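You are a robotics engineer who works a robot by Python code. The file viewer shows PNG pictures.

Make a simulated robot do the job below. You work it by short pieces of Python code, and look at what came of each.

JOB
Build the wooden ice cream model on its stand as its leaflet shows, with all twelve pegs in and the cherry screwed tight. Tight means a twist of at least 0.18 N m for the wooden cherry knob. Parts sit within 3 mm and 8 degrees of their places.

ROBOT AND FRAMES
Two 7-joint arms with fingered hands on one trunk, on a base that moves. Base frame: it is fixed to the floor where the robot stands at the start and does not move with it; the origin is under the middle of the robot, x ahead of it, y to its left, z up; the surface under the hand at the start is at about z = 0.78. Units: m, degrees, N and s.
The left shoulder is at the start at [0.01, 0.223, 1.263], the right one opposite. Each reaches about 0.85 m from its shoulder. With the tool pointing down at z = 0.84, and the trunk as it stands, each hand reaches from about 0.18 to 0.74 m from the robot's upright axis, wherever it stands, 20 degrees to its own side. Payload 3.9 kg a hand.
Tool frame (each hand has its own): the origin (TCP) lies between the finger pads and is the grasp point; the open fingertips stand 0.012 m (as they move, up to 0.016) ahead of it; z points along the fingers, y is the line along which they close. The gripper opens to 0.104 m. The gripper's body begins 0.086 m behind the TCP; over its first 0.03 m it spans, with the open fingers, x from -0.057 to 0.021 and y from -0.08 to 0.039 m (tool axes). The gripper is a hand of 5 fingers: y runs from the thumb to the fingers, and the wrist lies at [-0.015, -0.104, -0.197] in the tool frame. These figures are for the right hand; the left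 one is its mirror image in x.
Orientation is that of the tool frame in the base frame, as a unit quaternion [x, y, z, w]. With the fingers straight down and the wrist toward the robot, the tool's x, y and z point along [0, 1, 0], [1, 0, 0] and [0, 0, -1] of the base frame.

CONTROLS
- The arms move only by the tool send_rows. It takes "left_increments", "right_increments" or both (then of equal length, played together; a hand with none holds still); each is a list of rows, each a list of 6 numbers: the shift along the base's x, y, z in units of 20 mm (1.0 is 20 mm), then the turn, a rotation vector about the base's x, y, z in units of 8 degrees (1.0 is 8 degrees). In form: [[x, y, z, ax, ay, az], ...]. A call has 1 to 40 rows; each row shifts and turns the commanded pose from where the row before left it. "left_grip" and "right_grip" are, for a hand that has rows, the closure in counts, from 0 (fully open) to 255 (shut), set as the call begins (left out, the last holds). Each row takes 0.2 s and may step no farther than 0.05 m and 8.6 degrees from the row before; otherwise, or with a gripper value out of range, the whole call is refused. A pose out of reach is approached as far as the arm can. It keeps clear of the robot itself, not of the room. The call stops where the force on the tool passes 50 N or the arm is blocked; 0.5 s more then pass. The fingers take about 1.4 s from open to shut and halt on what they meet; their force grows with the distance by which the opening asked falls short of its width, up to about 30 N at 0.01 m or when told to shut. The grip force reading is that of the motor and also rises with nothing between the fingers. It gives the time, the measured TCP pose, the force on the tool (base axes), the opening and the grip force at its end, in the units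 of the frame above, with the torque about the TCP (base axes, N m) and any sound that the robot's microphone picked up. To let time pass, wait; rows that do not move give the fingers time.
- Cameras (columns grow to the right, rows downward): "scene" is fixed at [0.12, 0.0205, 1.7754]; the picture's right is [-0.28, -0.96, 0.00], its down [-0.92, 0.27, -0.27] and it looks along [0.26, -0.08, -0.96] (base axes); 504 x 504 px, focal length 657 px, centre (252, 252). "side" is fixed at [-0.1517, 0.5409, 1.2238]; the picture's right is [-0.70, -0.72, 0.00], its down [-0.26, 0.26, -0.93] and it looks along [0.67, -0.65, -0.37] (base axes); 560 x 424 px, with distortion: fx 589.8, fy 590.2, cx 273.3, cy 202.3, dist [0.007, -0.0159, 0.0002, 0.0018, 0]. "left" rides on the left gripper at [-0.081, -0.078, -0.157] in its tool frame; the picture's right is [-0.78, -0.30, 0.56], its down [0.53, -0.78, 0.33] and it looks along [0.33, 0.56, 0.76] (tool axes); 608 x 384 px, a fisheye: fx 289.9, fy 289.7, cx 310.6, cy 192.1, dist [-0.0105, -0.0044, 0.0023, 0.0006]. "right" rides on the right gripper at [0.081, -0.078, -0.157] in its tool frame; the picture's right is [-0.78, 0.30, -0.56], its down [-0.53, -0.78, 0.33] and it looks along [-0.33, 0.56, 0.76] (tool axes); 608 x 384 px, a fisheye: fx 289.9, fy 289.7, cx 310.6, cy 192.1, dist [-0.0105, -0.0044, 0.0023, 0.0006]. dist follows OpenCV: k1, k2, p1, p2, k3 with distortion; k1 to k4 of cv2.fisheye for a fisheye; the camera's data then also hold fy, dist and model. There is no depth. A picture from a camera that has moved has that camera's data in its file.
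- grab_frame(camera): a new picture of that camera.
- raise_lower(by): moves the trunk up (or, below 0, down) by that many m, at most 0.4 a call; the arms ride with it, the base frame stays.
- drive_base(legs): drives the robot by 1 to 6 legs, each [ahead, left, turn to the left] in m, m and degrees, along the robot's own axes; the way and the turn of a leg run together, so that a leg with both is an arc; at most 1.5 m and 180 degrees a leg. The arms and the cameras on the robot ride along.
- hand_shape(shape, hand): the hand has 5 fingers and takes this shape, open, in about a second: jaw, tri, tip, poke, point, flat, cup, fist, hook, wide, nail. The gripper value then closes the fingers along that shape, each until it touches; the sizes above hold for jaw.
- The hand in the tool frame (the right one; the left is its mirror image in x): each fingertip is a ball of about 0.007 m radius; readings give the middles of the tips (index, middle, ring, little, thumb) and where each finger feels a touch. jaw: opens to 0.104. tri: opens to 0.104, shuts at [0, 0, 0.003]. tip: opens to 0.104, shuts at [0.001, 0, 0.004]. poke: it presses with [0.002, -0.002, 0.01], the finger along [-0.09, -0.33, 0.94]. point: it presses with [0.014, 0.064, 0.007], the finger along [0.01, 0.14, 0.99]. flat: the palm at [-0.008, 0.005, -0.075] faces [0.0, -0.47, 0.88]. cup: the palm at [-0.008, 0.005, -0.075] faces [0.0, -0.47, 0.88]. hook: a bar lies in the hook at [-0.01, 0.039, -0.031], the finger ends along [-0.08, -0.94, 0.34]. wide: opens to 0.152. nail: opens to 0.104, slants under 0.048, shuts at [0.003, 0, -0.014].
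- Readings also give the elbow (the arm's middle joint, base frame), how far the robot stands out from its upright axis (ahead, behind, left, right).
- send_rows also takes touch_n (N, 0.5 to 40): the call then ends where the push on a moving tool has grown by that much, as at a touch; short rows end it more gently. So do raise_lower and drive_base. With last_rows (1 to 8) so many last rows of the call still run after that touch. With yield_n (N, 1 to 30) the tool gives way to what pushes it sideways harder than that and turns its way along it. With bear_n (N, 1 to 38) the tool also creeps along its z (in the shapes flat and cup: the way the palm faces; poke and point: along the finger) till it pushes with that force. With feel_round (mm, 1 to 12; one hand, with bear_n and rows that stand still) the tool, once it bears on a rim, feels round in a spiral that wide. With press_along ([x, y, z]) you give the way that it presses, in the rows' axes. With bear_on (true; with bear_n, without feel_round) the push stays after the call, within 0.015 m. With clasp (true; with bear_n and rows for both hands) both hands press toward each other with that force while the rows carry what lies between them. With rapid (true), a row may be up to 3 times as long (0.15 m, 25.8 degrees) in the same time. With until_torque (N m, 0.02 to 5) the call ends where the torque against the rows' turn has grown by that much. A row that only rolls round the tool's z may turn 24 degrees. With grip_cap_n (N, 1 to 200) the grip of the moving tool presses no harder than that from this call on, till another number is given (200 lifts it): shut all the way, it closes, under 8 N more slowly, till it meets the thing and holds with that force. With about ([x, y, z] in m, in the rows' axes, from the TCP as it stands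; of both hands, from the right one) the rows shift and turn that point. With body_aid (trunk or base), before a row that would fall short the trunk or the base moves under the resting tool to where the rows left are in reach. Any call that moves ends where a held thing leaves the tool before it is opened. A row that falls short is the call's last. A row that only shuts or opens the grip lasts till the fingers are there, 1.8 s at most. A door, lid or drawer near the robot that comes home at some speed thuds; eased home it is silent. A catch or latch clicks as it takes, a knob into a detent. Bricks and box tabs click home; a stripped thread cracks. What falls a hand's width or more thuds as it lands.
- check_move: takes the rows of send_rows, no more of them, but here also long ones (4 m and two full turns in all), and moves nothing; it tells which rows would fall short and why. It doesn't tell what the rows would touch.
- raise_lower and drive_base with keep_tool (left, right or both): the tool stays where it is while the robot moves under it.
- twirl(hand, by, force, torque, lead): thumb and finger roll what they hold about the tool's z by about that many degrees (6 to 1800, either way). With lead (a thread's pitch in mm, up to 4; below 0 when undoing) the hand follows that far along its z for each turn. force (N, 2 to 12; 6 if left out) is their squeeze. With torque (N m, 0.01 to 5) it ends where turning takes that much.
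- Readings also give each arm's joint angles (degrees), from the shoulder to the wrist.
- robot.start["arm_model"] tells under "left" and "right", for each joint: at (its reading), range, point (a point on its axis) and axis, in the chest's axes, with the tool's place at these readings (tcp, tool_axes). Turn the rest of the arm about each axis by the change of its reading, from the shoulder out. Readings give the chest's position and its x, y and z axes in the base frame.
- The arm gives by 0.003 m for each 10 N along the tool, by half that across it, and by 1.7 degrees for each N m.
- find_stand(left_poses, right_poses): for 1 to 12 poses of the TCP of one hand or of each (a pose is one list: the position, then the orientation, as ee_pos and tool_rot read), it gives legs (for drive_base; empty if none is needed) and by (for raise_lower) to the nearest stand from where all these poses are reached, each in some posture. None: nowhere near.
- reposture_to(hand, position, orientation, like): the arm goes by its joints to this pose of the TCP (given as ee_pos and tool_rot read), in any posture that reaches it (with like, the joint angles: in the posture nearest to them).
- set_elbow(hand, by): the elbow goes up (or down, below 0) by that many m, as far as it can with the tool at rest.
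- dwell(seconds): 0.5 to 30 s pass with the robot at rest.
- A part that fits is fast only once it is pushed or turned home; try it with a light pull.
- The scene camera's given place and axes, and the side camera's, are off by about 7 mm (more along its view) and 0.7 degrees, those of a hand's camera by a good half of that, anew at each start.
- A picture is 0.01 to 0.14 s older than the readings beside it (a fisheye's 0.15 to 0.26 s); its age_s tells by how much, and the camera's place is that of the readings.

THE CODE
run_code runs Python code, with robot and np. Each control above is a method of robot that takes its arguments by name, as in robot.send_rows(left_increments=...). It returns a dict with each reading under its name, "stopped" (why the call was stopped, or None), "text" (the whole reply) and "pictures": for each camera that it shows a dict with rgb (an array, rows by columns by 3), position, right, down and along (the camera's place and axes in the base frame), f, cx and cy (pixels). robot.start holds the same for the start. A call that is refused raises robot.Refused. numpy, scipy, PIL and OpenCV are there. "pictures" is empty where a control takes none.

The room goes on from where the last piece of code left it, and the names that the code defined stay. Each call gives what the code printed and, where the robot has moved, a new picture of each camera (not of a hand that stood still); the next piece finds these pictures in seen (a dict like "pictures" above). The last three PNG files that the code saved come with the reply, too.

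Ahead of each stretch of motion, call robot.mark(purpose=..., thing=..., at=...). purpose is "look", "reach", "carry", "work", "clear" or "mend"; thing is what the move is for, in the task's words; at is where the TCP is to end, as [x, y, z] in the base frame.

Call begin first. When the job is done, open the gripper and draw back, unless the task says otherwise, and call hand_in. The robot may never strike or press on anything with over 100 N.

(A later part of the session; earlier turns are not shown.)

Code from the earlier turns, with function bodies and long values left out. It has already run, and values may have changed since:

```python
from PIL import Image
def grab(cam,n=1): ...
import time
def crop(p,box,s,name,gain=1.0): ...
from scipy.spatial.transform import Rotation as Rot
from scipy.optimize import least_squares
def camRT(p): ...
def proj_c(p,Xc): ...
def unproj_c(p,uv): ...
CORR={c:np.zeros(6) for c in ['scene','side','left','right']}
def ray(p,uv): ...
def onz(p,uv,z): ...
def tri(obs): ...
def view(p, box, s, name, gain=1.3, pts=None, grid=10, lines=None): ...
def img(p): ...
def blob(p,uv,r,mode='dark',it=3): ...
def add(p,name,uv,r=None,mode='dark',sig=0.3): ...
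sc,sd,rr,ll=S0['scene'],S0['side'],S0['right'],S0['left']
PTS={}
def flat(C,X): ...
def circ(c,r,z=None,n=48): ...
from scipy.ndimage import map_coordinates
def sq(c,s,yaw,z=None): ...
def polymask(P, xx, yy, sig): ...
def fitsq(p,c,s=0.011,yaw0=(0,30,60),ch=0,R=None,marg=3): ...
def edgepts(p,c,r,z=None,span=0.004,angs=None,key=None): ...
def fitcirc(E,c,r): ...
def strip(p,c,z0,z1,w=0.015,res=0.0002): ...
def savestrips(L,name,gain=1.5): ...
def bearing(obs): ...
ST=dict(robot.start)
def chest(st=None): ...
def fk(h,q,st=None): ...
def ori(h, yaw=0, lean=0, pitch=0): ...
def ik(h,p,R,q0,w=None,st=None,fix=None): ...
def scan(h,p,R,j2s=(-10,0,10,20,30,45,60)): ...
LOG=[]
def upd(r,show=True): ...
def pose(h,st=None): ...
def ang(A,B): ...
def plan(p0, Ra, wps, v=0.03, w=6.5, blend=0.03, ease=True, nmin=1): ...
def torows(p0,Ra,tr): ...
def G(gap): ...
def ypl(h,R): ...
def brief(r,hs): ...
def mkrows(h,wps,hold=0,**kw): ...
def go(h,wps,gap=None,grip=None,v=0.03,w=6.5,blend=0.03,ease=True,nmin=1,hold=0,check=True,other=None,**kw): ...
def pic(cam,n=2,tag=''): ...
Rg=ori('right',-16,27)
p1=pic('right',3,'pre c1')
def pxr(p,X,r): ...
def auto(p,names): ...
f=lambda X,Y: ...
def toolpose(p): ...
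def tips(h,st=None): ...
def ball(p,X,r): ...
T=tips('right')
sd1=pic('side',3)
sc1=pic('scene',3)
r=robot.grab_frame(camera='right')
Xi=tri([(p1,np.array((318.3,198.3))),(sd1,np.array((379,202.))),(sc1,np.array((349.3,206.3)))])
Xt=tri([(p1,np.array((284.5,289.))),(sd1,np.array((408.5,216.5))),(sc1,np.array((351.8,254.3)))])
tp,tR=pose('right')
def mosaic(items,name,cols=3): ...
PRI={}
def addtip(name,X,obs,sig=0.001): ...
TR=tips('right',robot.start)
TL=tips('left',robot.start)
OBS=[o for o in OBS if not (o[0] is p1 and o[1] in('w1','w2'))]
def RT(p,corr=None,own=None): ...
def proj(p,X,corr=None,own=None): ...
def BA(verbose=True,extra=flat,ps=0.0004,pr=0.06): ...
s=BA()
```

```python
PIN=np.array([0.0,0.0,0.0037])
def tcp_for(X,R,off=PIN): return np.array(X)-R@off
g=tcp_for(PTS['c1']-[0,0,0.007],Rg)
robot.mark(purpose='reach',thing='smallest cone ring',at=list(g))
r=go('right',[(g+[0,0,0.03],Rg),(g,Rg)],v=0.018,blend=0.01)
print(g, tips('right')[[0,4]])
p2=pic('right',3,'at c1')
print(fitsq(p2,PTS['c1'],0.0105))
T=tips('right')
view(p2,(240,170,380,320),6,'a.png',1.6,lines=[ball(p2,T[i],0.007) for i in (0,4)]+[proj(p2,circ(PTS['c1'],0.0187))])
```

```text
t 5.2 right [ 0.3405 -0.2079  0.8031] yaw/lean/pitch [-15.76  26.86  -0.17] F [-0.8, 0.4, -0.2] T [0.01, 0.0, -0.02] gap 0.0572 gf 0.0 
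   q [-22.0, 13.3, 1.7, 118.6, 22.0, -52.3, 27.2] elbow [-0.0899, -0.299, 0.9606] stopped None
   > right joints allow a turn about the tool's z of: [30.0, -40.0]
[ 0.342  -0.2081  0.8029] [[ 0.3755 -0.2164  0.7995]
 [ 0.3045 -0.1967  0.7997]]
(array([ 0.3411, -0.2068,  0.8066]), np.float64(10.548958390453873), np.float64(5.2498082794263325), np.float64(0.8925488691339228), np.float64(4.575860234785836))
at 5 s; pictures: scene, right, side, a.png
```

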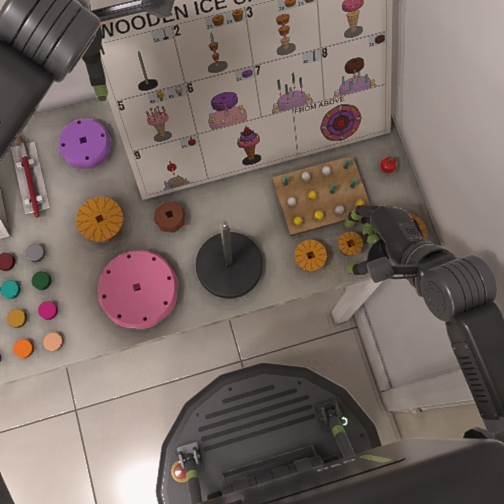

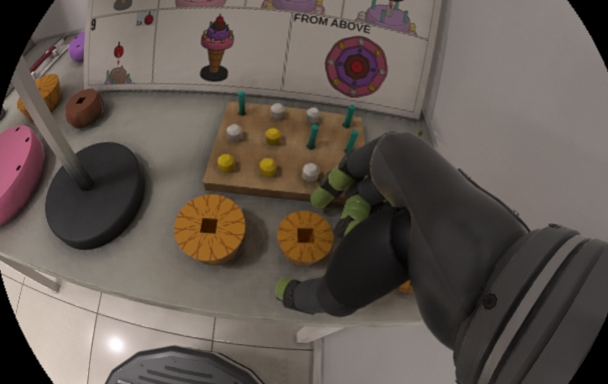

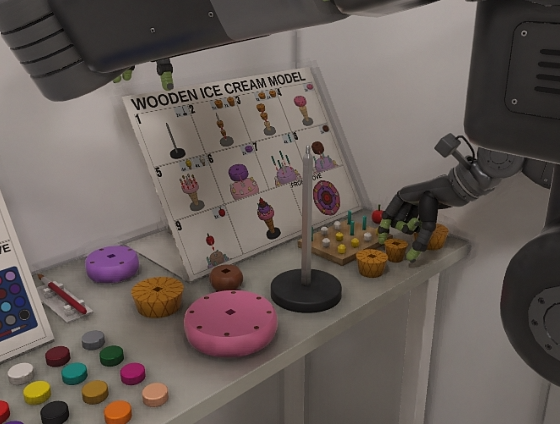

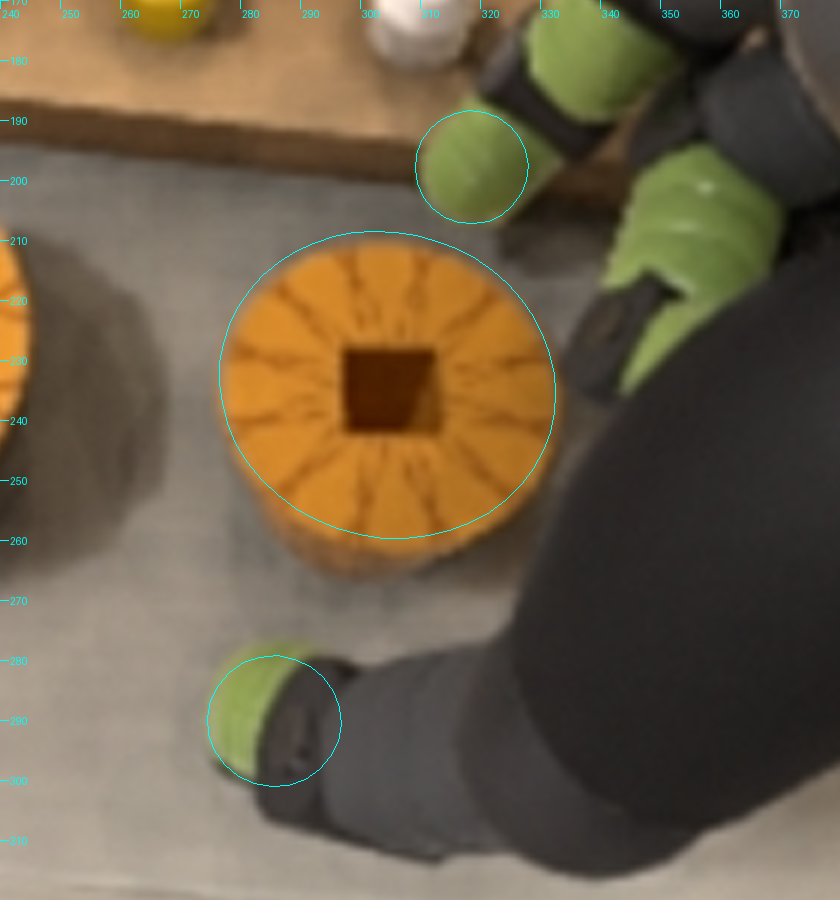

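```python
auto(p2,['c1','c2','y1','y2','y3','w3','w4','br'])
def grip(h,gap=None,counts=None,cap=None,**kw):
    a={h+'_increments':[[0.]*6],h+'_grip':G(gap) if counts is None else counts}
    if cap: a['grip_cap_n']=cap
    r=upd(robot.send_rows(**a,**kw),False); brief(r,[h]); print('   tips',r[h+'_fingertips']); return r
r=grip('right',counts=255,cap=8)
p3=pic('right',3,'c1 held'); print(fitsq(p3,PTS['c1'],0.0105))
T=tips('right')
view(p3,(240,170,380,320),6,'a.png',1.6,lines=[ball(p3,T[i],0.007) for i in (0,4)]+[proj(p3,circ(PTS['c1'],0.0187))])
```

```text
c1 [-0.0014 -0.0002  0.    ] 10.55 5.2 4.6
c2 [-0.0014 -0.0005  0.    ] 10.64 3.0 4.6
moved y3 right [266.9615 164.6123] [267.1995 166.8499]
moved w4 right [310.2756 169.2558] [309.6049 171.3683]
br [-0.0017 -0.0017  0.    ] 10.04 0.6 2.4
t 7.3 right [ 0.3405 -0.2077  0.8034] yaw/lean/pitch [-15.76  26.86  -0.17] F [0.0, 0.1, -0.7] T [-0.01, 0.01, -0.01] gap 0.0285 gf 7.8 
   q [-22.0, 13.2, 1.7, 118.7, 22.0, -52.3, 27.2] elbow [-0.0899, -0.299, 0.9606] stopped None
   > left_mean force: [0.2, -0.2, 0.08]
   > right_mean force: [-0.26, -0.04, -0.27]
   > right_touch: [[0.0016, 0.0159, 0.0035], -, -, -, [0.0015, -0.0195, 0.0019]]
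   > right joints allow a turn about the tool's z of: [30.0, -40.0]
   tips [[0.0001, 0.02, 0.0045], [-0.0085, -0.0024, -0.053], [-0.0256, -0.007, -0.0601], [-0.0362, -0.0078, -0.0672], [0.0, -0.0231, 0.0032]]
(array([ 0.34  , -0.2071,  0.8066]), np.float64(10.841452600085946), np.float64(6.5127960832575695), np.float64(0.8626920190849222), np.float64(4.397158303865266))
at 7 s; pictures: scene, right, side, a.png
```

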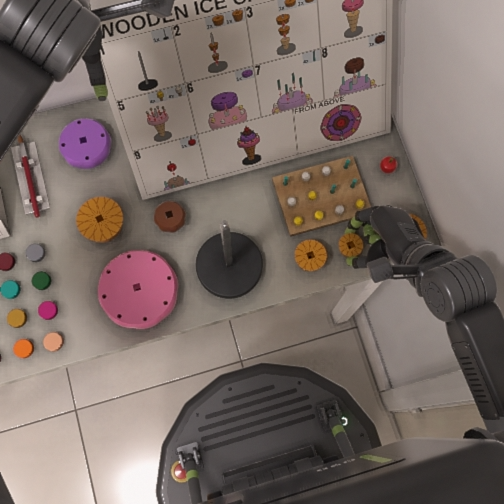

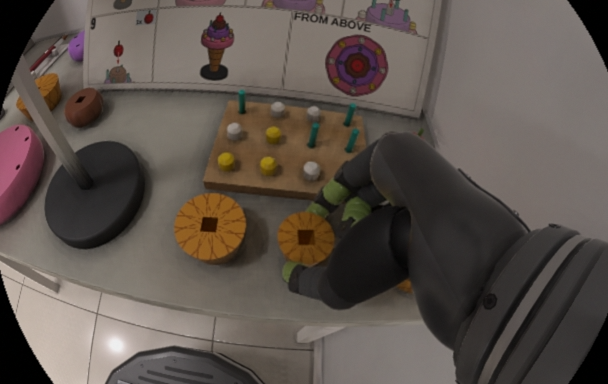

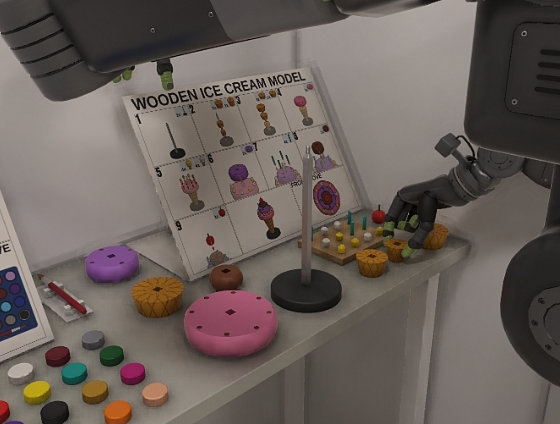

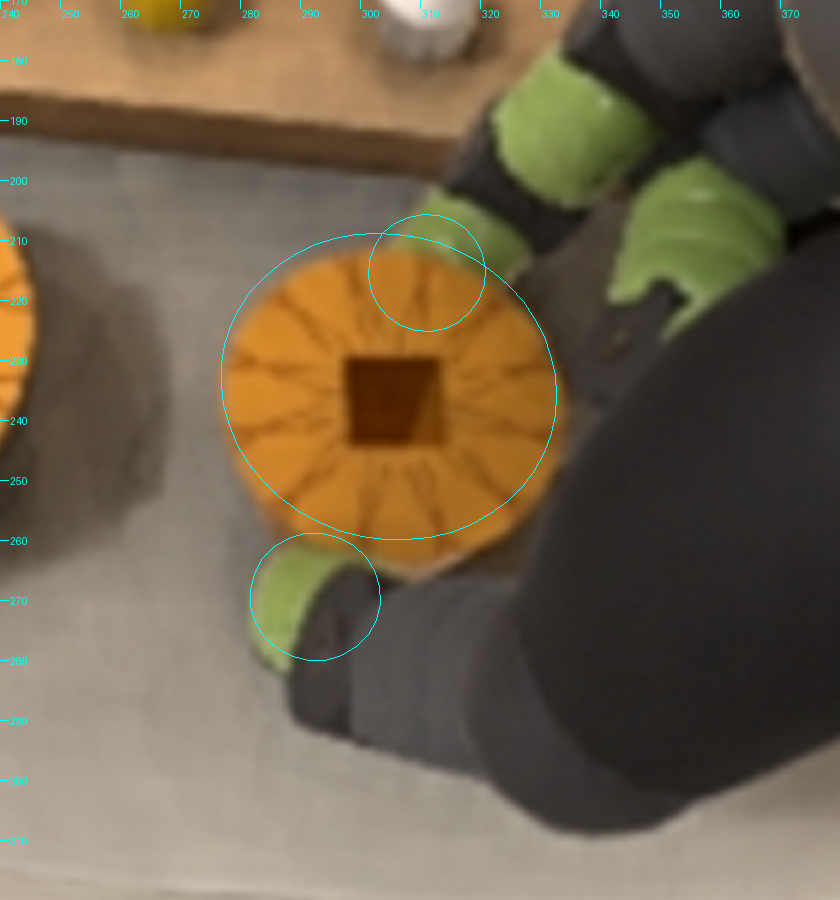

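```python
OBS=[o for o in OBS if not (o[0] is p2 and o[1] in('y3','w4'))]
def jac(h,q):
    a,B,_=fk(h,q); J=[]
    for i in range(7):
        d=np.array(q,float); d[i]+=0.01; a2,B2,_=fk(h,d); J.append(np.concatenate([a2-a,Rot.from_matrix(B2@B.T).as_rotvec()])/0.01)
    return np.array(J).T,a,B
def simpath(h,q,tr,W=None):
    q=np.array(q,float); out=[]; W=np.ones(7) if W is None else W
    for p,R in tr:
        for k in range(3):
            J,a,B=jac(h,q); e=np.concatenate([p-a,Rot.from_matrix(R@B.T).as_rotvec()]); q=q+W*(np.linalg.pinv(J*W)@e)
        out.append((q.copy(),fk(h,q)[2]))
    return out
pa,Ra=pose('right',robot.start)
o=simpath('right',robot.start['right_joint angles'],plan(pa,Ra,[((0.347,-0.200,0.87),Rg)],v=0.01)); print(np.round(o[-1][0],1))
o=simpath('right',LOG[1]['right_joint angles'],plan(*pose('right',LOG[1]),[(g,Rg)],v=0.01)); print(np.round(o[-1][0],1))
Rp=ori('right',-18.5,27)
o=simpath('right',ST['right_joint angles'],plan(*pose('right'),[(g+[0,0,0.05],Rg),((0.365,-0.08,1.04),Rp),((0.368,-0.02,1.04),Rp),((0.368,-0.02,0.82),Rp)],v=0.04))
for q,pts in o: print(np.round(q),np.round(pts[3],3),np.round(pts[5],3))
```

```text
[-14.7  -9.4  15.6 128.9  19.3 -74.3   7.2]
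[-21.5  11.3   2.8 118.2  22.4 -53.1  25. ]
[-21.  13.   2. 122.  22. -56.  28.] [-0.088 -0.301  0.959] [ 0.212 -0.278  0.991]
[-20.  13.   2. 128.  20. -63.  31.] [-0.079 -0.299  0.955] [ 0.214 -0.271  1.027]
[-17.  11.   0. 133.  17. -71.  34.] [-0.062 -0.287  0.949] [ 0.217 -0.251  1.06 ]
[-12.   9.  -3. 137.  12. -79.  37.] [-0.039 -0.272  0.942] [ 0.221 -0.229  1.091]
[ -7.   6.  -7. 140.   8. -87.  39.] [-0.01  -0.256  0.936] [ 0.224 -0.206  1.123]
[ -1.   3. -12. 142.   3. -96.  41.] [ 0.025 -0.237  0.935] [ 0.227 -0.184  1.154]
[   6.   -0.  -16.  142.   -2. -104.   43.] [ 0.064 -0.216  0.939] [ 0.231 -0.161  1.185]
[  11.   -4.  -22.  141.   -7. -109.   45.] [ 0.09  -0.193  0.946] [ 0.234 -0.133  1.205]
[  12.   -7.  -28.  138.  -12. -108.   48.] [ 0.093 -0.176  0.949] [ 0.236 -0.1    1.205]
[   8.   -6.  -31.  135.  -14. -102.   50.] [ 0.074 -0.178  0.944] [ 0.236 -0.085  1.182]
[  3.  -3. -31. 133. -14. -93.  52.] [ 0.044 -0.195  0.937] [ 0.236 -0.084  1.144]
[ -1.  -1. -31. 129. -14. -85.  54.] [ 0.02  -0.21   0.935] [ 0.236 -0.084  1.106]
[ -4.   1. -31. 124. -14. -77.  56.] [ 0.001 -0.222  0.934] [ 0.236 -0.084  1.067]
[ -7.   3. -31. 119. -14. -69.  58.] [-0.012 -0.231  0.935] [ 0.236 -0.084  1.029]
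[ -8.   4. -31. 115. -15. -64.  59.] [-0.018 -0.235  0.936] [ 0.236 -0.084  1.002]
[ -8.   4. -30. 113. -15. -61.  60.] [-0.021 -0.236  0.936] [ 0.236 -0.084  0.989]
at 7 s; pictures: none, as the robot has not moved
```

```python
robot.mark(purpose='carry',thing='smallest cone ring',at=[0.368,-0.02,0.82])
pc,Rc=pose('right')
r=go('right',[(pc+[0,0.003,0.05],Rg),((0.36,-0.12,0.98),Rp)],v=0.028)
p4=pic('right',3,'c1 carry'); sd4=pic('side',3); sc4=pic('scene',3)
tp,tR=pose('right')
c=np.round(proj(sd4,tp)[0]); view(sd4,(c[0]-40,c[1]-40,c[0]+40,c[1]+40),10,'a.png',1.6)
view(p4,(240,170,380,320),6,'b.png',1.6)
```

```text
t 9.7 right [ 0.3609 -0.12    0.9791] yaw/lean/pitch [-18.52  27.03  -0.07] F [-0.1, 0.2, -0.1] T [-0.02, 0.0, 0.0] gap 0.0282 gf 8.2 
   q [0.5, 12.6, -16.0, 141.1, 6.1, -93.2, 51.7] elbow [0.03, -0.2891, 0.9417] stopped None
   > right_touch: [[-0.0001, 0.0163, 0.0024], -, -, -, [0.0018, -0.0192, 0.0021]]
   > right joints allow a turn about the tool's z of: [30.0, -270.0]
at 10 s; pictures: scene, right, side, a.png, b.png
```

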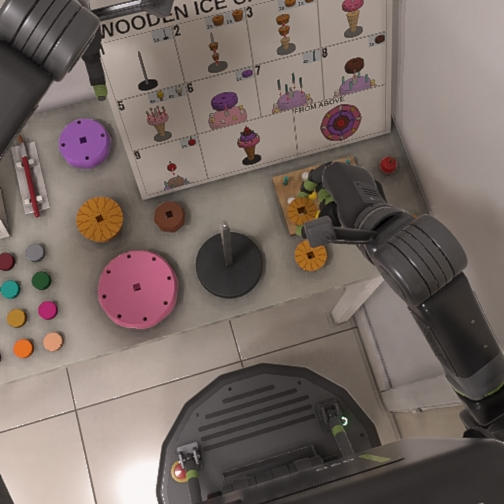

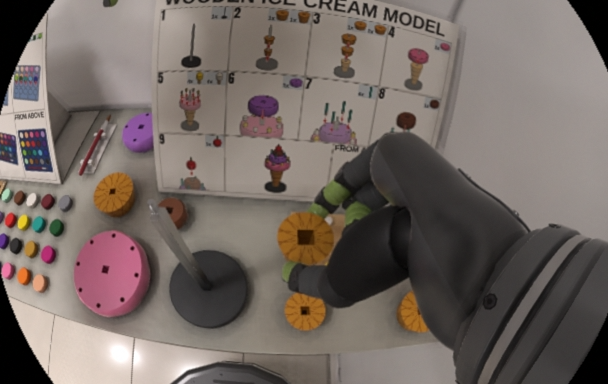

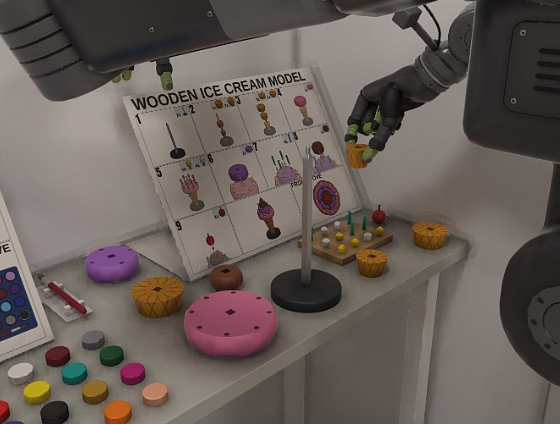

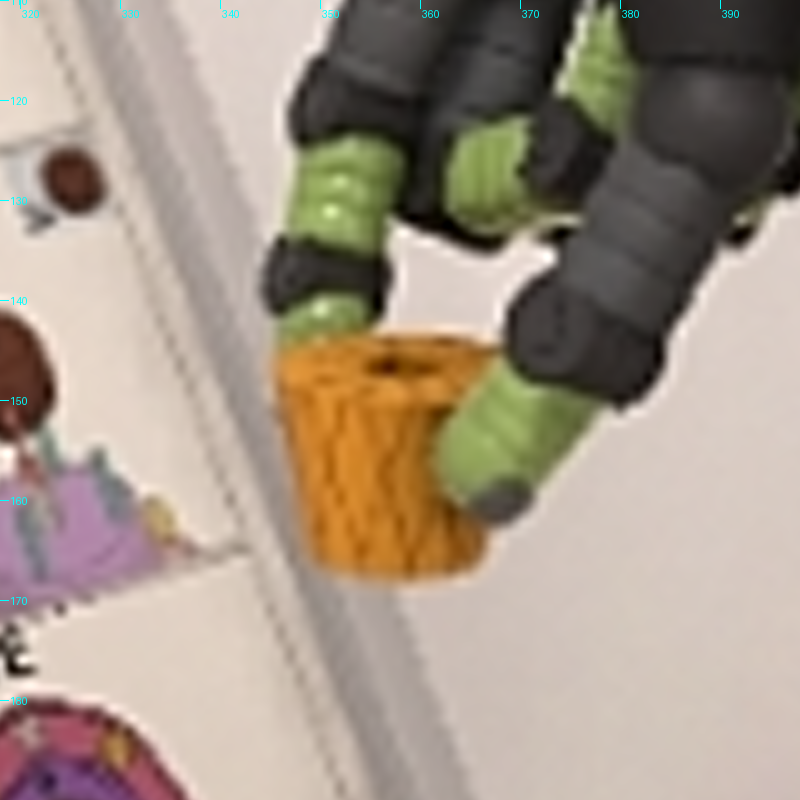

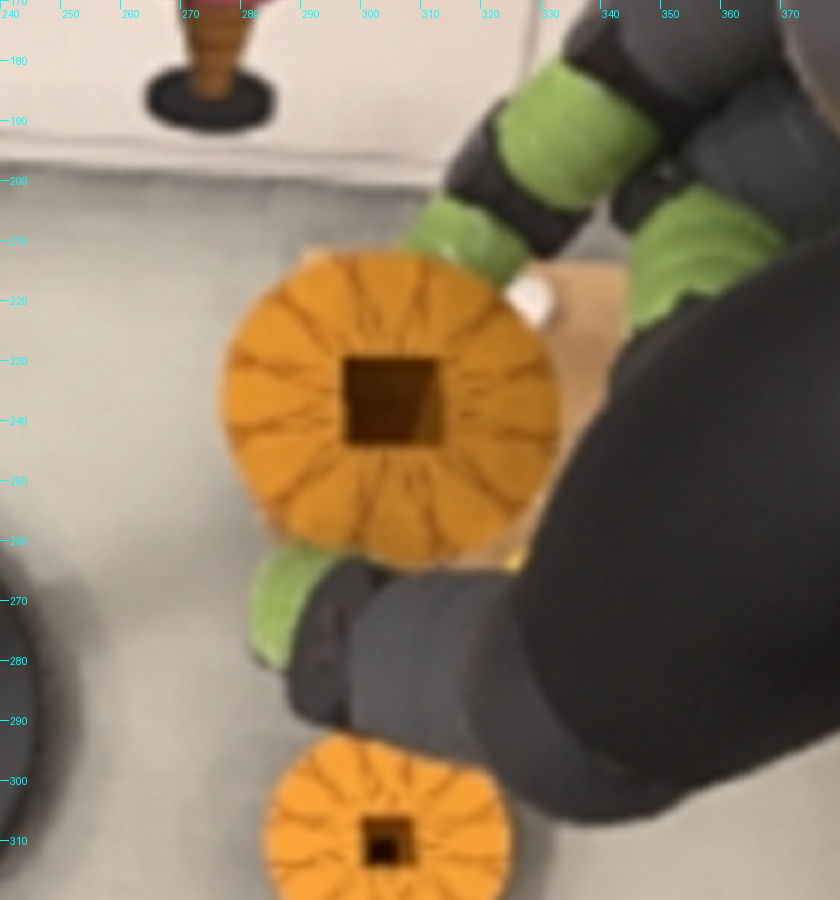

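```python
def sample(p,uv):
    a=img(p); sh=uv.shape[:-1]; uv=uv.reshape(-1,2)
    return np.stack([map_coordinates(a[...,k],[uv[:,1],uv[:,0]],order=1,mode='nearest') for k in range(3)],1).reshape(sh+(3,))
def edge_search(p,uv,nrm,span,key=None,sign=0):
    s=np.arange(-span-1,span+1.01,0.25); g=sample(p,uv[:,None,:]+s[None,:,None]*nrm[:,None,:])
    if key is not None:
        g=key(g); d=(g[:,6:]-g[:,:-6]); d=np.abs(d) if sign==0 else np.clip(d*sign,0,None)
    else: d=np.linalg.norm(g[:,6:]-g[:,:-6],axis=2)
    s=s[3:-3]; i=d.argmax(1); pk=d.max(1); w=np.clip(d-0.5*pk[:,None],0,None)*(np.abs(np.arange(len(s))[None]-i[:,None])<=7)
    off=(w*s).sum(1)/(w.sum(1)+1e-9); return off,pk*((i>0)&(i<len(s)-1))
def rimpts(p,c,R,r,z,angs):
    a=np.radians(np.array(angs,float)); f=lambda a:c+np.stack([r*np.cos(a),r*np.sin(a),np.full(len(a),z)],1)@R.T
    return f(a),f(a+0.01)
def curves_ring(p,c,R,spec):
    # returns points on curves and neighbours along them; spec: list of tuples
    A=[];B=[];K=[]
    for s in spec:
        if s[0]=='rim': a,b=rimpts(p,c,R,s[1],s[2],s[3])
        elif s[0]=='hole':
            P=sq([0,0,s[2] if len(s)>2 else 0],s[1],0); t=np.array([.25,.375,.5,.625,.75])[:,None]
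            a=np.concatenate([P[i]+t*(P[i+1]-P[i]) for i in range(4)]); b=np.concatenate([P[i]+(t+.01)*(P[i+1]-P[i]) for i in range(4)]); a=a@R.T+c; b=b@R.T+c
        elif s[0]=='line':
            t=np.linspace(0,1,s[3])[:,None]; u,v=np.array(s[1]),np.array(s[2]); a=(u+t*(v-u))@R.T+c; b=(u+(t+.01)*(v-u))@R.T+c
        elif s[0]=='sil':   # side, r0,z0,r1,z1,n
            cam=R.T@(RT(p)[1]-c); az=np.arctan2(cam[1],cam[0]); D=np.hypot(cam[0],cam[1]); k=(s[4]-s[2])/(s[5]-s[3]); rc=s[2]+k*(cam[2]-s[3]); an=az+s[1]*np.arccos(np.clip(rc/D,-1,1))
            t=np.linspace(0,1,s[6]); f=lambda t:np.stack([(s[2]+t*(s[4]-s[2]))*np.cos(an),(s[2]+t*(s[4]-s[2]))*np.sin(an),s[3]+t*(s[5]-s[3])],1)@R.T+c; a,b=f(t),f(t+.01)
        A.append(a);B.append(b);K+=[s[0]]*len(a)
    return np.concatenate(A),np.concatenate(B),np.array(K)
def fit6(views,c,R,spans=(3,2,1.5,1.2,1.2),pri=(0.003,8),verbose=True,thr=12):
    c0,Ri=c.copy(),R.copy(); x=np.zeros(6)
    mk=lambda x:(c0+x[:3]/1e3,Rot.from_rotvec(np.radians(x[3:])).as_matrix()@Ri)
    for sp in spans:
        D=[]
        for p,spec,sg in views:
            a,b,K=curves_ring(p,*mk(x),spec); ua,ub=proj(p,a),proj(p,b); t=ub-ua; t/=np.linalg.norm(t,axis=1)[:,None]; n=np.stack([t[:,1],-t[:,0]],1)
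            off,pk=edge_search(p,ua,n,sp); ok=pk>np.where(K=='line',3,thr); D.append((p,spec,ua+off[:,None]*n,n,ok,sg))
        def res(x):
            o=[(((proj(p,curves_ring(p,*mk(x),spec)[0])-e)*n).sum(1)/sg)[ok] for p,spec,e,n,ok,sg in D]
            return np.concatenate(o+[x[:3]/(pri[0]*1e3),x[3:]/pri[1]])
        q=least_squares(res,x,loss='cauchy',f_scale=1.5); x=q.x
    sdv=np.sqrt(np.diag(np.linalg.inv(q.jac.T@q.jac))); c,R=mk(x)
    if verbose: print('c',c,'yaw,tiltY,tiltX',np.round(Rot.from_matrix(R).as_euler('ZYX',degrees=True),2),'sd',np.round(sdv,2),'med res',round(float(np.median(np.abs(q.fun))),2))
    return c,R
def showfit(views,c,R,name,rad=0.035,gain=1.6):
    it=[]
    for p,spec,sg in views:
        a=curves_ring(p,c,R,spec)[0]; it.append((p,np.round(proj(p,c-R[:,2]*0.008)[0]),np.ceil(pxr(p,c,rad)),gain,dict(pts=proj(p,a),grid=0)))
    mosaic(it,name)
Rz=lambda a:Rot.from_euler('z',a,degrees=True).as_matrix()
auto(p4,['c2','c4','pk','pk0','pk1','pk2','pk3','pk4','pk5','pk6','pk7'])
s=BA(ps=0.0008,pr=0.15)
print(PTS['tip'],PTS['c1'])
# check the method on the ring as it stood on the table
V=[(p2,[('rim',0.0187,0,np.arange(0,360,8)),('hole',0.0106),('line',(0.0053,-0.0053,-0.004),(0.0053,-0.0053,-0.016),6)],0.25)]
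c,R=fit6(V,PTS['c1'],Rz(5.5))
p3['own']=p2['own']
c3_,R3_=fit6([(p3,V[0][1],0.25)],c,R)
tp,tR=pose('right'); c=tp+tR@PIN+[0,0,0.007]
V=[(p4,V[0][1],0.25),(sc4,[('hole',0.0106),('rim',0.0187,0,np.arange(20,180,10))],0.25),
   (sd4,[('rim',0.0187,0,np.arange(-70,130,10)),('sil',-1,0.0179,-0.004,0.0134,-0.025,10),('rim',0.0129,-0.028,np.arange(80,200,10))],0.25)]
c4_,R4_=fit6(V,c,Rz(-2.7)@R3_); showfit(V,c4_,R4_,'a.png')
fit6(V[:1],c4_,R4_)
```

```text
c2 [-0.0009  0.0002  0.    ] 10.49 3.6 5.3
c4 [-0.0008  0.0008  0.    ] 10.18 11.2 3.9
pk [-0.0008  0.0006  0.    ] 10.3 -0.4 2.3
scene [-0.5 -3.2 -5.3] [-0.52  0.2  -0.17] +- [2.4 2.6 1.9]
side [-2.   2.8  0.6] [ 0.27 -0.36  0.3 ] +- [2.2 2.7 2. ]
left [ 1.7  0.1 -6. ] [-0.17  0.03  0.41] +- [1.3 1.3 1.4]
right [ 3.1  4.4 -1.5] [-0.07 -0.17 -0.07] +- [0.8 0.9 0.9]
scene  42 rms 0.15 [0. 0. 0.] [0. 0. 0.] []
side  42 rms 0.24 [0. 0. 0.] [0. 0. 0.] []
right  28 rms 0.22 [ 0.1  0.8 -0.1] [-0.11 -0.1  -0.04] []
left  15 rms 0.33 [ 0.1  0.  -0.2] [-0.02  0.    0.05] []
right pre c1 18 rms 0.28 [ 0.2 -0.1 -0.4] [0.02 0.06 0.05] []
right at c1 6 rms 0.10 [-0.  -0.6 -0.1] [ 0.06 -0.05 -0.04] []
right c1 carry 11 rms 0.06 [-0.1 -0.   0.4] [0.02 0.06 0.02] []
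[ 0.368  -0.0193  1.0042] [ 0.3424 -0.2067  0.8065]
c [ 0.3419 -0.2066  0.8074] yaw,tiltY,tiltX [4.33 0.17 0.16] sd [0.2  0.06 0.44 0.46 0.51 1.04] med res 0.39
c [ 0.34   -0.2067  0.8093] yaw,tiltY,tiltX [ 5.49 -1.33  0.17] sd [0.2  0.06 0.44 0.51 0.63 0.89] med res 0.36
c [ 0.3608 -0.12    0.9834] yaw,tiltY,tiltX [ 1.52 -0.68 -0.71] sd [0.06 0.04 0.1  0.37 0.34 0.89] med res 0.42
c [ 0.3606 -0.12    0.9839] yaw,tiltY,tiltX [ 1.06 -0.73 -0.16] sd [0.22 0.07 0.5  0.54 0.6  1.01] med res 0.39
at 10 s; pictures: a.png
```

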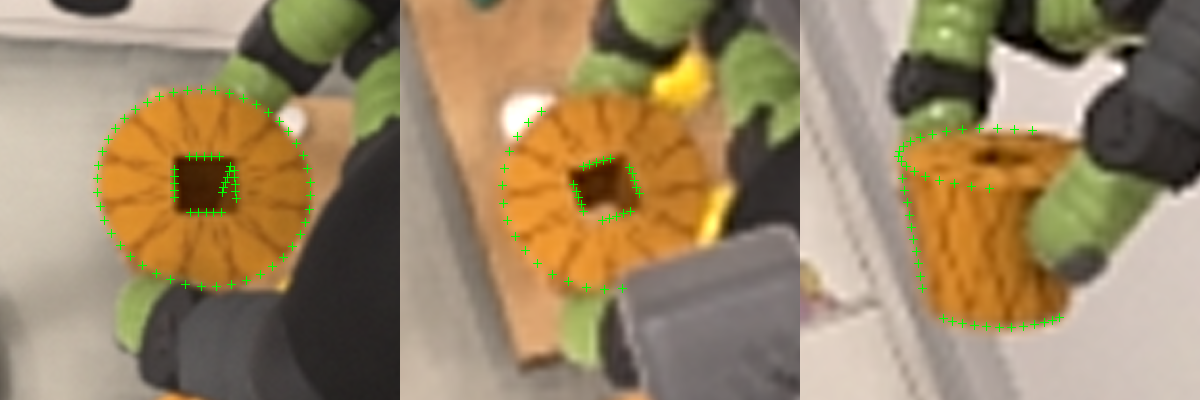

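```python
def postspec(p,c,R,z0,z1,n=25,s=0.010,mid=True):
    cam=R.T@(RT(p)[1]-c); C=sq([0,0,0],s,0)[:4]; far=np.argmin(C[:,:2]@cam[:2]); near=(far+2)%4
    return [('line',(C[i][0],C[i][1],z0-c[2]),(C[i][0],C[i][1],z1-c[2]),n) for i in range(4) if i!=far and (mid or i!=near)]
cp=PTS['tip'].copy(); Rpost=Rz(3.9)
for nm,ps in [('p4',[p4]),('p1',[p1]),('rr',[rr]),('all',[p4,p1,rr,sd,sc])]:
    V=[(p,postspec(p,cp,Rpost,0.82,0.98 if p is not p1 else 0.92),0.4) for p in ps]
    print(nm); c,R=fit6(V,cp,Rpost,spans=(1.5,1,1,1),pri=(0.001,2))
POST=[c.copy(),R.copy()]; POST[0][2]=cp[2]
L=[strip(p,c,0.78,1.015,w=0.025)[:3] for p in (p4,p1,sd4,sc4)]; savestrips(L,'a.png')
for p in (p4,p1,p2):
    im,ls,zs,az=strip(p,c,0.78,1.015,w=0.012)
    for zr in ((0.84,0.87),(0.87,0.9),(0.9,0.94),(0.94,0.975)):
        k=(zs>zr[0])&(zs<zr[1]); g=np.linalg.norm(np.gradient(np.mean(im[k],0),axis=0),axis=1)
        print(round(az,1),zr,[(round(float(ls[j])*1e3,1),round(float(g[j]),1)) for j in range(1,len(g)-1) if g[j]>g[j-1] and g[j]>g[j+1] and g[j]>1.5])
```

```text
p4
c [ 0.3684 -0.0188  1.0042] yaw,tiltY,tiltX [ 3.83 -0.33  0.7 ] sd [0.73 0.66 1.   0.52 0.58 0.87] med res 0.34
p1
c [ 0.368  -0.0192  1.0042] yaw,tiltY,tiltX [ 5.23 -0.64  1.28] sd [0.54 0.84 1.   0.66 0.42 0.74] med res 0.24
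rr
c [ 0.3682 -0.0192  1.0042] yaw,tiltY,tiltX [ 4.86 -1.31  2.36] sd [0.51 0.84 1.   0.96 0.61 0.83] med res 0.26
all
c [ 0.368  -0.0192  1.0042] yaw,tiltY,tiltX [5.15 0.08 0.36] sd [0.11 0.12 1.   0.06 0.06 0.43] med res 0.39
42.7 (0.84, 0.87) [(-7.8, 1.6)]
42.7 (0.87, 0.9) [(-7.8, 4.6), (6.0, 2.5)]
42.7 (0.9, 0.94) [(-7.4, 8.0), (0.4, 3.3), (6.2, 5.1)]
42.7 (0.94, 0.975) [(-7.2, 5.6), (0.8, 1.9), (6.6, 6.9)]
58.5 (0.84, 0.87) [(-7.8, 1.6), (-1.6, 4.9), (4.2, 2.0), (6.2, 7.9)]
58.5 (0.87, 0.9) [(-11.0, 1.6), (-9.6, 3.6), (-7.4, 17.1), (-1.6, 8.8), (6.2, 2.8)]
58.5 (0.9, 0.94) [(-10.2, 3.1), (-7.2, 14.5), (-1.4, 10.8), (6.6, 7.1)]
58.5 (0.94, 0.975) [(-8.6, 2.7), (-7.0, 2.2), (-1.4, 6.1), (6.8, 1.7), (8.6, 1.7), (9.8, 1.9)]
57.8 (0.84, 0.87) [(-11.8, 1.7), (-10.6, 1.6), (-7.6, 14.6), (-1.6, 7.5), (6.2, 4.1)]
57.8 (0.87, 0.9) [(-11.4, 5.6), (-7.4, 13.6), (-1.6, 7.6), (6.4, 7.9)]
57.8 (0.9, 0.94) []
57.8 (0.94, 0.975) []
at 10 s; pictures: a.png
```

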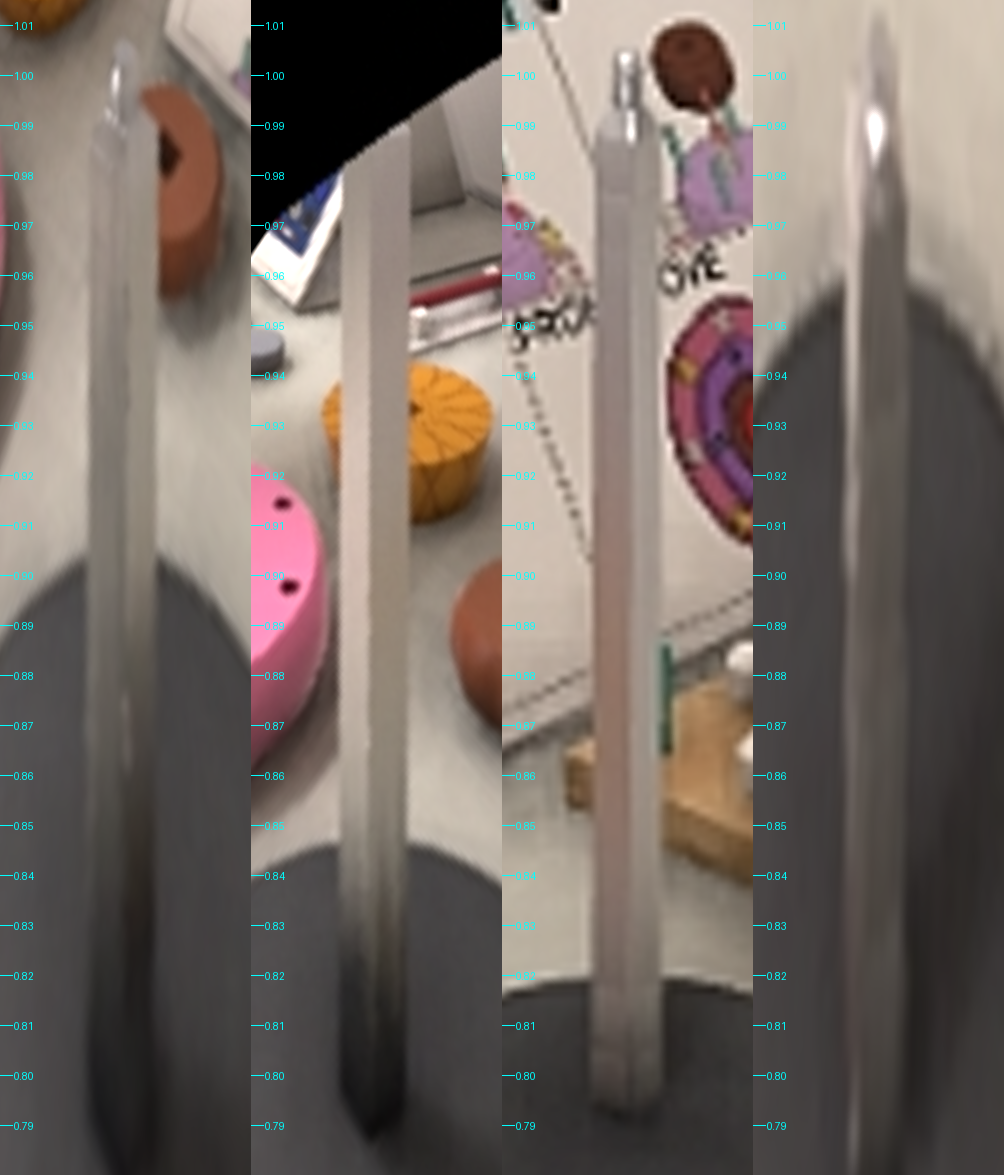

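```python
def P7(p,R): return [float(x) for x in p]+[float(x) for x in Rot.from_matrix(R).as_quat()]
for y in (0,-15,-30):
    print(y,robot.find_stand(left_poses=[P7((0.335,-0.295,0.803),ori('left',y,27)),P7((0.368,-0.019,1.04),ori('left',y+3,27)),P7((0.368,-0.019,0.88),ori('left',y+3,27))])['text'])
def stand(x,y,hd,dz=0):
    R=Rz(hd); return {'chest axes':R.T.tolist(),'chest position':(np.array([x,y,1.2622+dz])+R@np.array([-0.034,0,0])).tolist()}
def elbow_min_y(h,q,st):
    pts=fk(h,q,st)[2]; u=pts[3]-pts[1]; f_=pts[5]-pts[3]; a=np.cross(u,f_); a/=np.linalg.norm(a)
    return pts[3][1]-0.055*abs(a[1])-0.05*np.sqrt(1-a[1]**2)
for b in [(0.006,0,0),(-0.03,0.07,0),(-0.03,0.07,-12),(-0.05,0.07,-20),(0,0.08,-20)]:
    st=stand(*b); print(b)
    for nm,p,y,l in [('hover',(.368,-.019,1.04),-16,27),('low',(.368,-.019,.82),-16,27),('peg',(.47,-.245,.8),0,0),('pinktop',(.368,-.019,.97),0,0),('pinkfar',(.418,-.019,.97),0,0)]:
        q,e=ik('right',np.array(p),ori('right',y,l),ST['right_joint angles'],st=st,fix=(1,14)); print('   ',nm,np.round(q),round(e,1),np.round(fk('right',q,st)[2][3],3),round(elbow_min_y('right',q,st),3))
    for y in (-15,-30):
        q,e=ik('left',np.array((0.335,-0.295,0.803)),ori('left',y,27),[40,-5,-80,70,0,-45,90],st=st,fix=(2,-85)); print('    c3',y,np.round(q),round(e,1),np.round(fk('left',q,st)[2][3],3))
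```

```text
0 legs: [[-0.075, 0.0, 0.0]]
by: -0.2
-15 legs: []
by: -0.3
-30 legs: []
by: -0.3
(0.006, 0, 0)
    hover [  29.   14.  -44.  137.    7. -109.   78.] 0.0 [ 0.179 -0.289  0.989] -0.363
    low [ -2.  14. -39. 113. -11. -63.  71.] 0.0 [ 0.017 -0.29   0.942] -0.364
    peg [  7.  14.  -7.  98.   9. -66.   9.] 0.0 [ 0.069 -0.3    0.949] -0.366
    pinktop [  36.   14.  -58.  124.    7. -112.   61.] 0.0 [ 0.207 -0.286  1.008] -0.357
    pinkfar [  40.   14.  -55.  116.   11. -106.   59.] 0.0 [ 0.226 -0.286  1.023] -0.358
    c3 -15 [ 37. -14. -85.  67.   5. -50.  87.] 0.0 [0.2   0.125 1.013]
    c3 -30 [ 41. -12. -85.  64.  22. -41.  66.] 0.0 [0.219 0.135 1.025]
(-0.03, 0.07, 0)
    hover [  21.   14.  -23.  135.   13. -104.   60.] 0.0 [ 0.108 -0.224  0.972] -0.296
    low [ -4.  14. -24. 112.   1. -59.  55.] 0.0 [-0.028 -0.224  0.943] -0.296
    peg [ 13.  14.   4.  87.  16. -64.  -5.] 0.0 [ 0.066 -0.233  0.958] -0.299
    pinktop [  24.   14.  -36.  125.    3. -106.   39.] 0.0 [ 0.12  -0.221  0.977] -0.295
    pinkfar [  30.   14.  -36.  115.    7. -101.   39.] 0.0 [ 0.15  -0.221  0.994] -0.295
    c3 -15 [ 42. -22. -87.  50.   9. -38.  89.] 30.9 [0.174 0.152 1.043]
    c3 -30 [ 45. -22. -87.  46.  28. -30.  64.] 28.0 [0.185 0.152 1.054]
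(-0.03, 0.07, -12)
    hover [ 32.  14. -38. 126.  20. -97.  65.] 0.0 [ 0.094 -0.253  0.999] -0.326
    low [  8.  14. -38. 104.   5. -58.  56.] 0.0 [-0.027 -0.227  0.947] -0.3
    peg [ 25.  14. -17.  75.  20. -59.  -0.] 0.0 [ 0.063 -0.253  0.982] -0.321
    pinktop [  38.   14.  -53.  116.   14. -100.   48.] 0.0 [ 0.119 -0.255  1.018] -0.329
    pinkfar [ 46.  14. -57. 106.  20. -93.  50.] 0.0 [ 0.151 -0.261  1.049] -0.334
    c3 -15 [ 46. -19. -85.  48.   9. -45.  96.] 0.0 [0.209 0.119 1.053]
    c3 -30 [ 49. -17. -85.  46.  27. -34.  72.] 0.0 [0.224 0.127 1.061]
(-0.05, 0.07, -20)
    hover [ 44.  14. -50. 116.  27. -88.  70.] 0.0 [ 0.075 -0.281  1.041] -0.355
    low [ 22.  14. -53.  95.  11. -55.  62.] 0.0 [-0.019 -0.246  0.969] -0.32
    peg [ 41.  14. -42.  59.  31. -50.   8.] 0.0 [ 0.065 -0.279  1.031] -0.353
    pinktop [ 59.  14. -75. 106.  30. -87.  61.] 0.0 [ 0.121 -0.294  1.103] -0.361
    pinkfar [ 75.  12. -90.  94.  42. -72.  69.] 0.5 [ 0.157 -0.294  1.182] -0.348
    c3 -15 [ 49. -10. -85.  53.  11. -47. 101.] 0.0 [0.231 0.121 1.055]
    c3 -30 [ 51.  -8. -85.  52.  26. -35.  79.] 0.0 [0.245 0.131 1.063]
(0, 0.08, -20)
    hover [ 35.  14. -44. 127.  23. -95.  66.] 0.0 [ 0.09  -0.26   1.008] -0.333
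    low [  9.  14. -43. 105.   8. -58.  53.] 0.0 [-0.033 -0.215  0.948] -0.287
    peg [ 29.  14. -27.  74.  24. -58.   1.] 0.0 [ 0.063 -0.255  0.99 ] -0.325
    pinktop [ 43.  14. -62. 117.  19. -97.  52.] 0.0 [ 0.122 -0.267  1.036] -0.341
    pinkfar [ 54.  14. -69. 107.  27. -89.  56.] 0.0 [ 0.158 -0.279  1.082] -0.35
    c3 -15 [ 45. -13. -85.  58.   5. -53. 104.] 0.0 [0.261 0.126 1.042]
    c3 -30 [ 48.  -9. -85.  58.  17. -41.  86.] 0.0 [0.279 0.139 1.048]
at 10 s; pictures: scene, side
```

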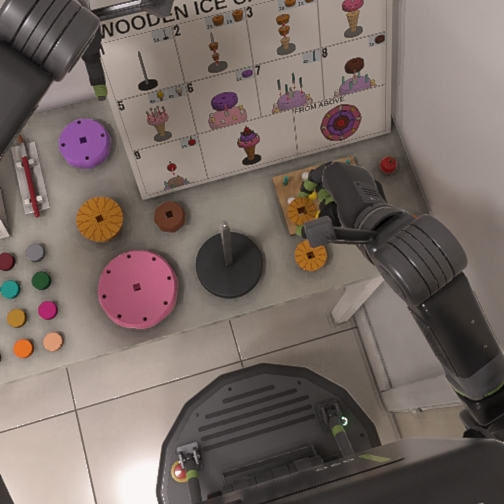

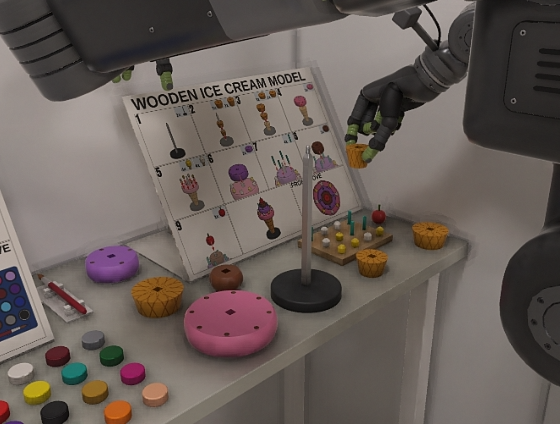

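```python
def rel(p,R,b):
    x,y,hd=ST['robot x, y, heading']; Q=Rz(hd-b[2]); return Q@(np.array(p)-[b[0],b[1],0])+[x,y,0],Q@R
def reach(h,poses,b):
    return robot.find_stand(**{h+'_poses':[P7(*rel(p,R,b)) for p,R in poses]})['text'].replace('\n',' ')
t0=time.time()
for b in [(0.0,0.07,0),(-0.03,0.07,-12),(0,0.08,-20),(0,0.07,-30)]:
    print(b)
    for y in (-10,-30): print('   L',y,reach('left',[((0.335,-0.295,0.803),ori('left',y,27))],b))
    print('   R',reach('right',[((0.335,-0.297,0.803),ori('right',-90,27))],b))
print(time.time()-t0)
st=stand(-0.02,0.07,0)
for y in (-70,-90,-105):
  for j2 in (0,14,25):
    q,e=ik('right',np.array((0.335,-0.297,0.803)),ori('right',y,27),ST['right_joint angles'],st=st,fix=(1,j2)); print(y,np.round(q),round(e,1),np.round(fk('right',q,st)[2][[3,5]],3).tolist())
```

```text
(0.0, 0.07, 0)
   L -10 legs: [[0.0, 0.0, -15.0]] by: -0.2
   L -30 legs: [[0.0, 0.0, -15.0]] by: -0.2
   R legs: [] by: 0.0
(-0.03, 0.07, -12)
   L -10 legs: [] by: -0.2
   L -30 legs: [] by: -0.2
   R legs: [] by: 0.0
(0, 0.08, -20)
   L -10 legs: [] by: -0.2
   L -30 legs: [] by: -0.2
   R legs: [] by: 0.0
(0, 0.07, -30)
   L -10 legs: [] by: -0.1
   L -30 legs: [] by: -0.1
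   R legs: [] by: 0.0
4.474827527999878
-70 [-16.   0.  16. 115. -16. -59.  69.] 0.0 [[-0.089, -0.158, 0.943], [0.203, -0.234, 0.972]]
-70 [-19.  14.   6. 115. -15. -63.  86.] 0.0 [[-0.1, -0.234, 0.956], [0.203, -0.234, 0.972]]
-70 [-19.  25.  -2. 115. -14. -66.  99.] 0.0 [[-0.095, -0.291, 0.976], [0.203, -0.234, 0.972]]
-90 [-13.   0.   7. 112. -34. -72.  95.] 0.0 [[-0.067, -0.155, 0.939], [0.232, -0.192, 0.972]]
-90 [-13.  14.  -3. 112. -28. -80. 108.] 0.0 [[-0.068, -0.231, 0.948], [0.232, -0.192, 0.972]]
-90 [-12.  25. -12. 112. -22. -85. 119.] 0.0 [[-0.056, -0.287, 0.966], [0.232, -0.192, 0.972]]
-105 [ -7.   0.   3. 108. -41. -85. 109.] 0.0 [[-0.038, -0.154, 0.935], [0.263, -0.169, 0.972]]
-105 [ -7.  14.  -8. 108. -32. -94. 121.] 0.0 [[-0.033, -0.229, 0.944], [0.263, -0.169, 0.972]]
-105 [ -4.  25. -18. 108. -23. -99. 132.] 0.0 [[-0.017, -0.285, 0.963], [0.263, -0.169, 0.972]]
at 10 s; pictures: scene, side
```

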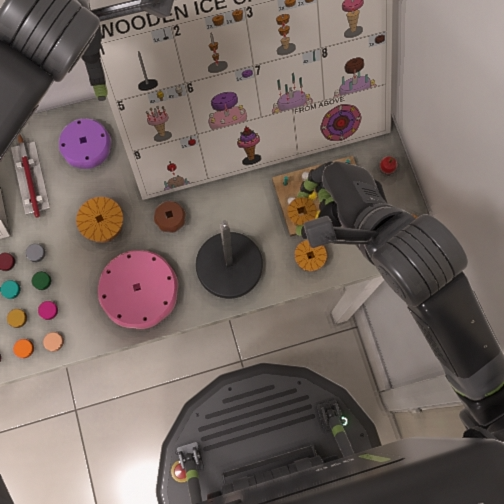

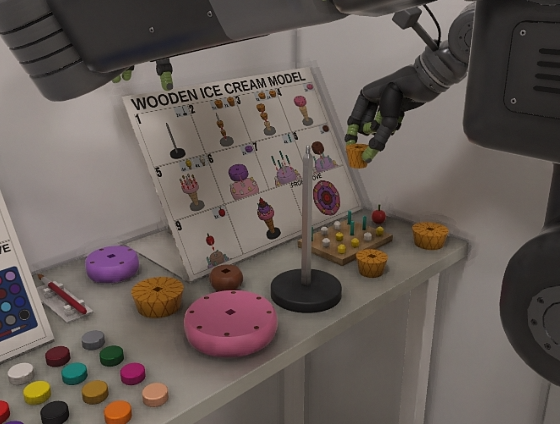

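```python
ST4=dict(ST)
robot.mark(purpose='carry',thing='smallest cone ring',at=[0.368,-0.019,0.82])
r=upd(robot.drive_base(legs=[[-0.025,0.08,0]],keep_tool='right'))
```

```text
t: 12.2
left_ee_pos: [0.5744, 0.1617, 1.0785]
left_tool_rot: [0.707, 0.707, -0.001, -0.001]
left_ft_force: [0.1, 0.0, 0.0]
left_ft_torque: [0.03, -0.01, -0.03]
left_finger_gap: 0.1037
left_grasp_force: 0.0
left_shape: jaw
left_fingertips: [[-0.0053, 0.0574, 0.0023], [0.0109, 0.0593, 0.0047], [0.0275, 0.0604, -0.0003], [0.0424, 0.0568, -0.0191], [-0.0001, -0.0593, 0.0012]]
left_joint angles: [73.8, 20.6, -62.0, 82.7, 41.4, -86.4, 51.0]
left_elbow: [0.2878, 0.4033, 1.1851]
right_ee_pos: [0.3615, -0.1196, 0.9785]
right_tool_rot: [0.789, 0.568, 0.19, -0.136]
right_ft_force: [-0.6, 0.6, -0.1]
right_ft_torque: [0.03, 0.01, 0.0]
right_finger_gap: 0.0288
right_grasp_force: 7.6
right_shape: tip
right_fingertips: [[0.0001, 0.02, 0.0045], [-0.0085, -0.0022, -0.0581], [-0.0256, -0.0045, -0.0664], [-0.0369, -0.0052, -0.0704], [0.0, -0.0231, 0.0032]]
right_touch: [[0.0001, 0.0164, 0.0034], -, -, -, [0.0001, -0.0193, 0.0018]]
right_joint angles: [0.1, 20.3, -0.1, 136.5, 22.9, -88.5, 45.8]
right_elbow: [0.0056, -0.2574, 0.9561]
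trunk travel left (down, up): [-0.377, 0.014]
robot x, y, heading: [-0.0216, 0.0826, 0.2]
stands out: [0.675, 0.312, 0.399, 0.403]
chest position: [-0.0536, 0.0781, 1.2631]
chest axes: [[1.0, -0.0001, -0.0023], [0.0001, 1.0, 0.001], [0.0023, -0.001, 1.0]]
at 12 s; pictures: scene, left, side
```

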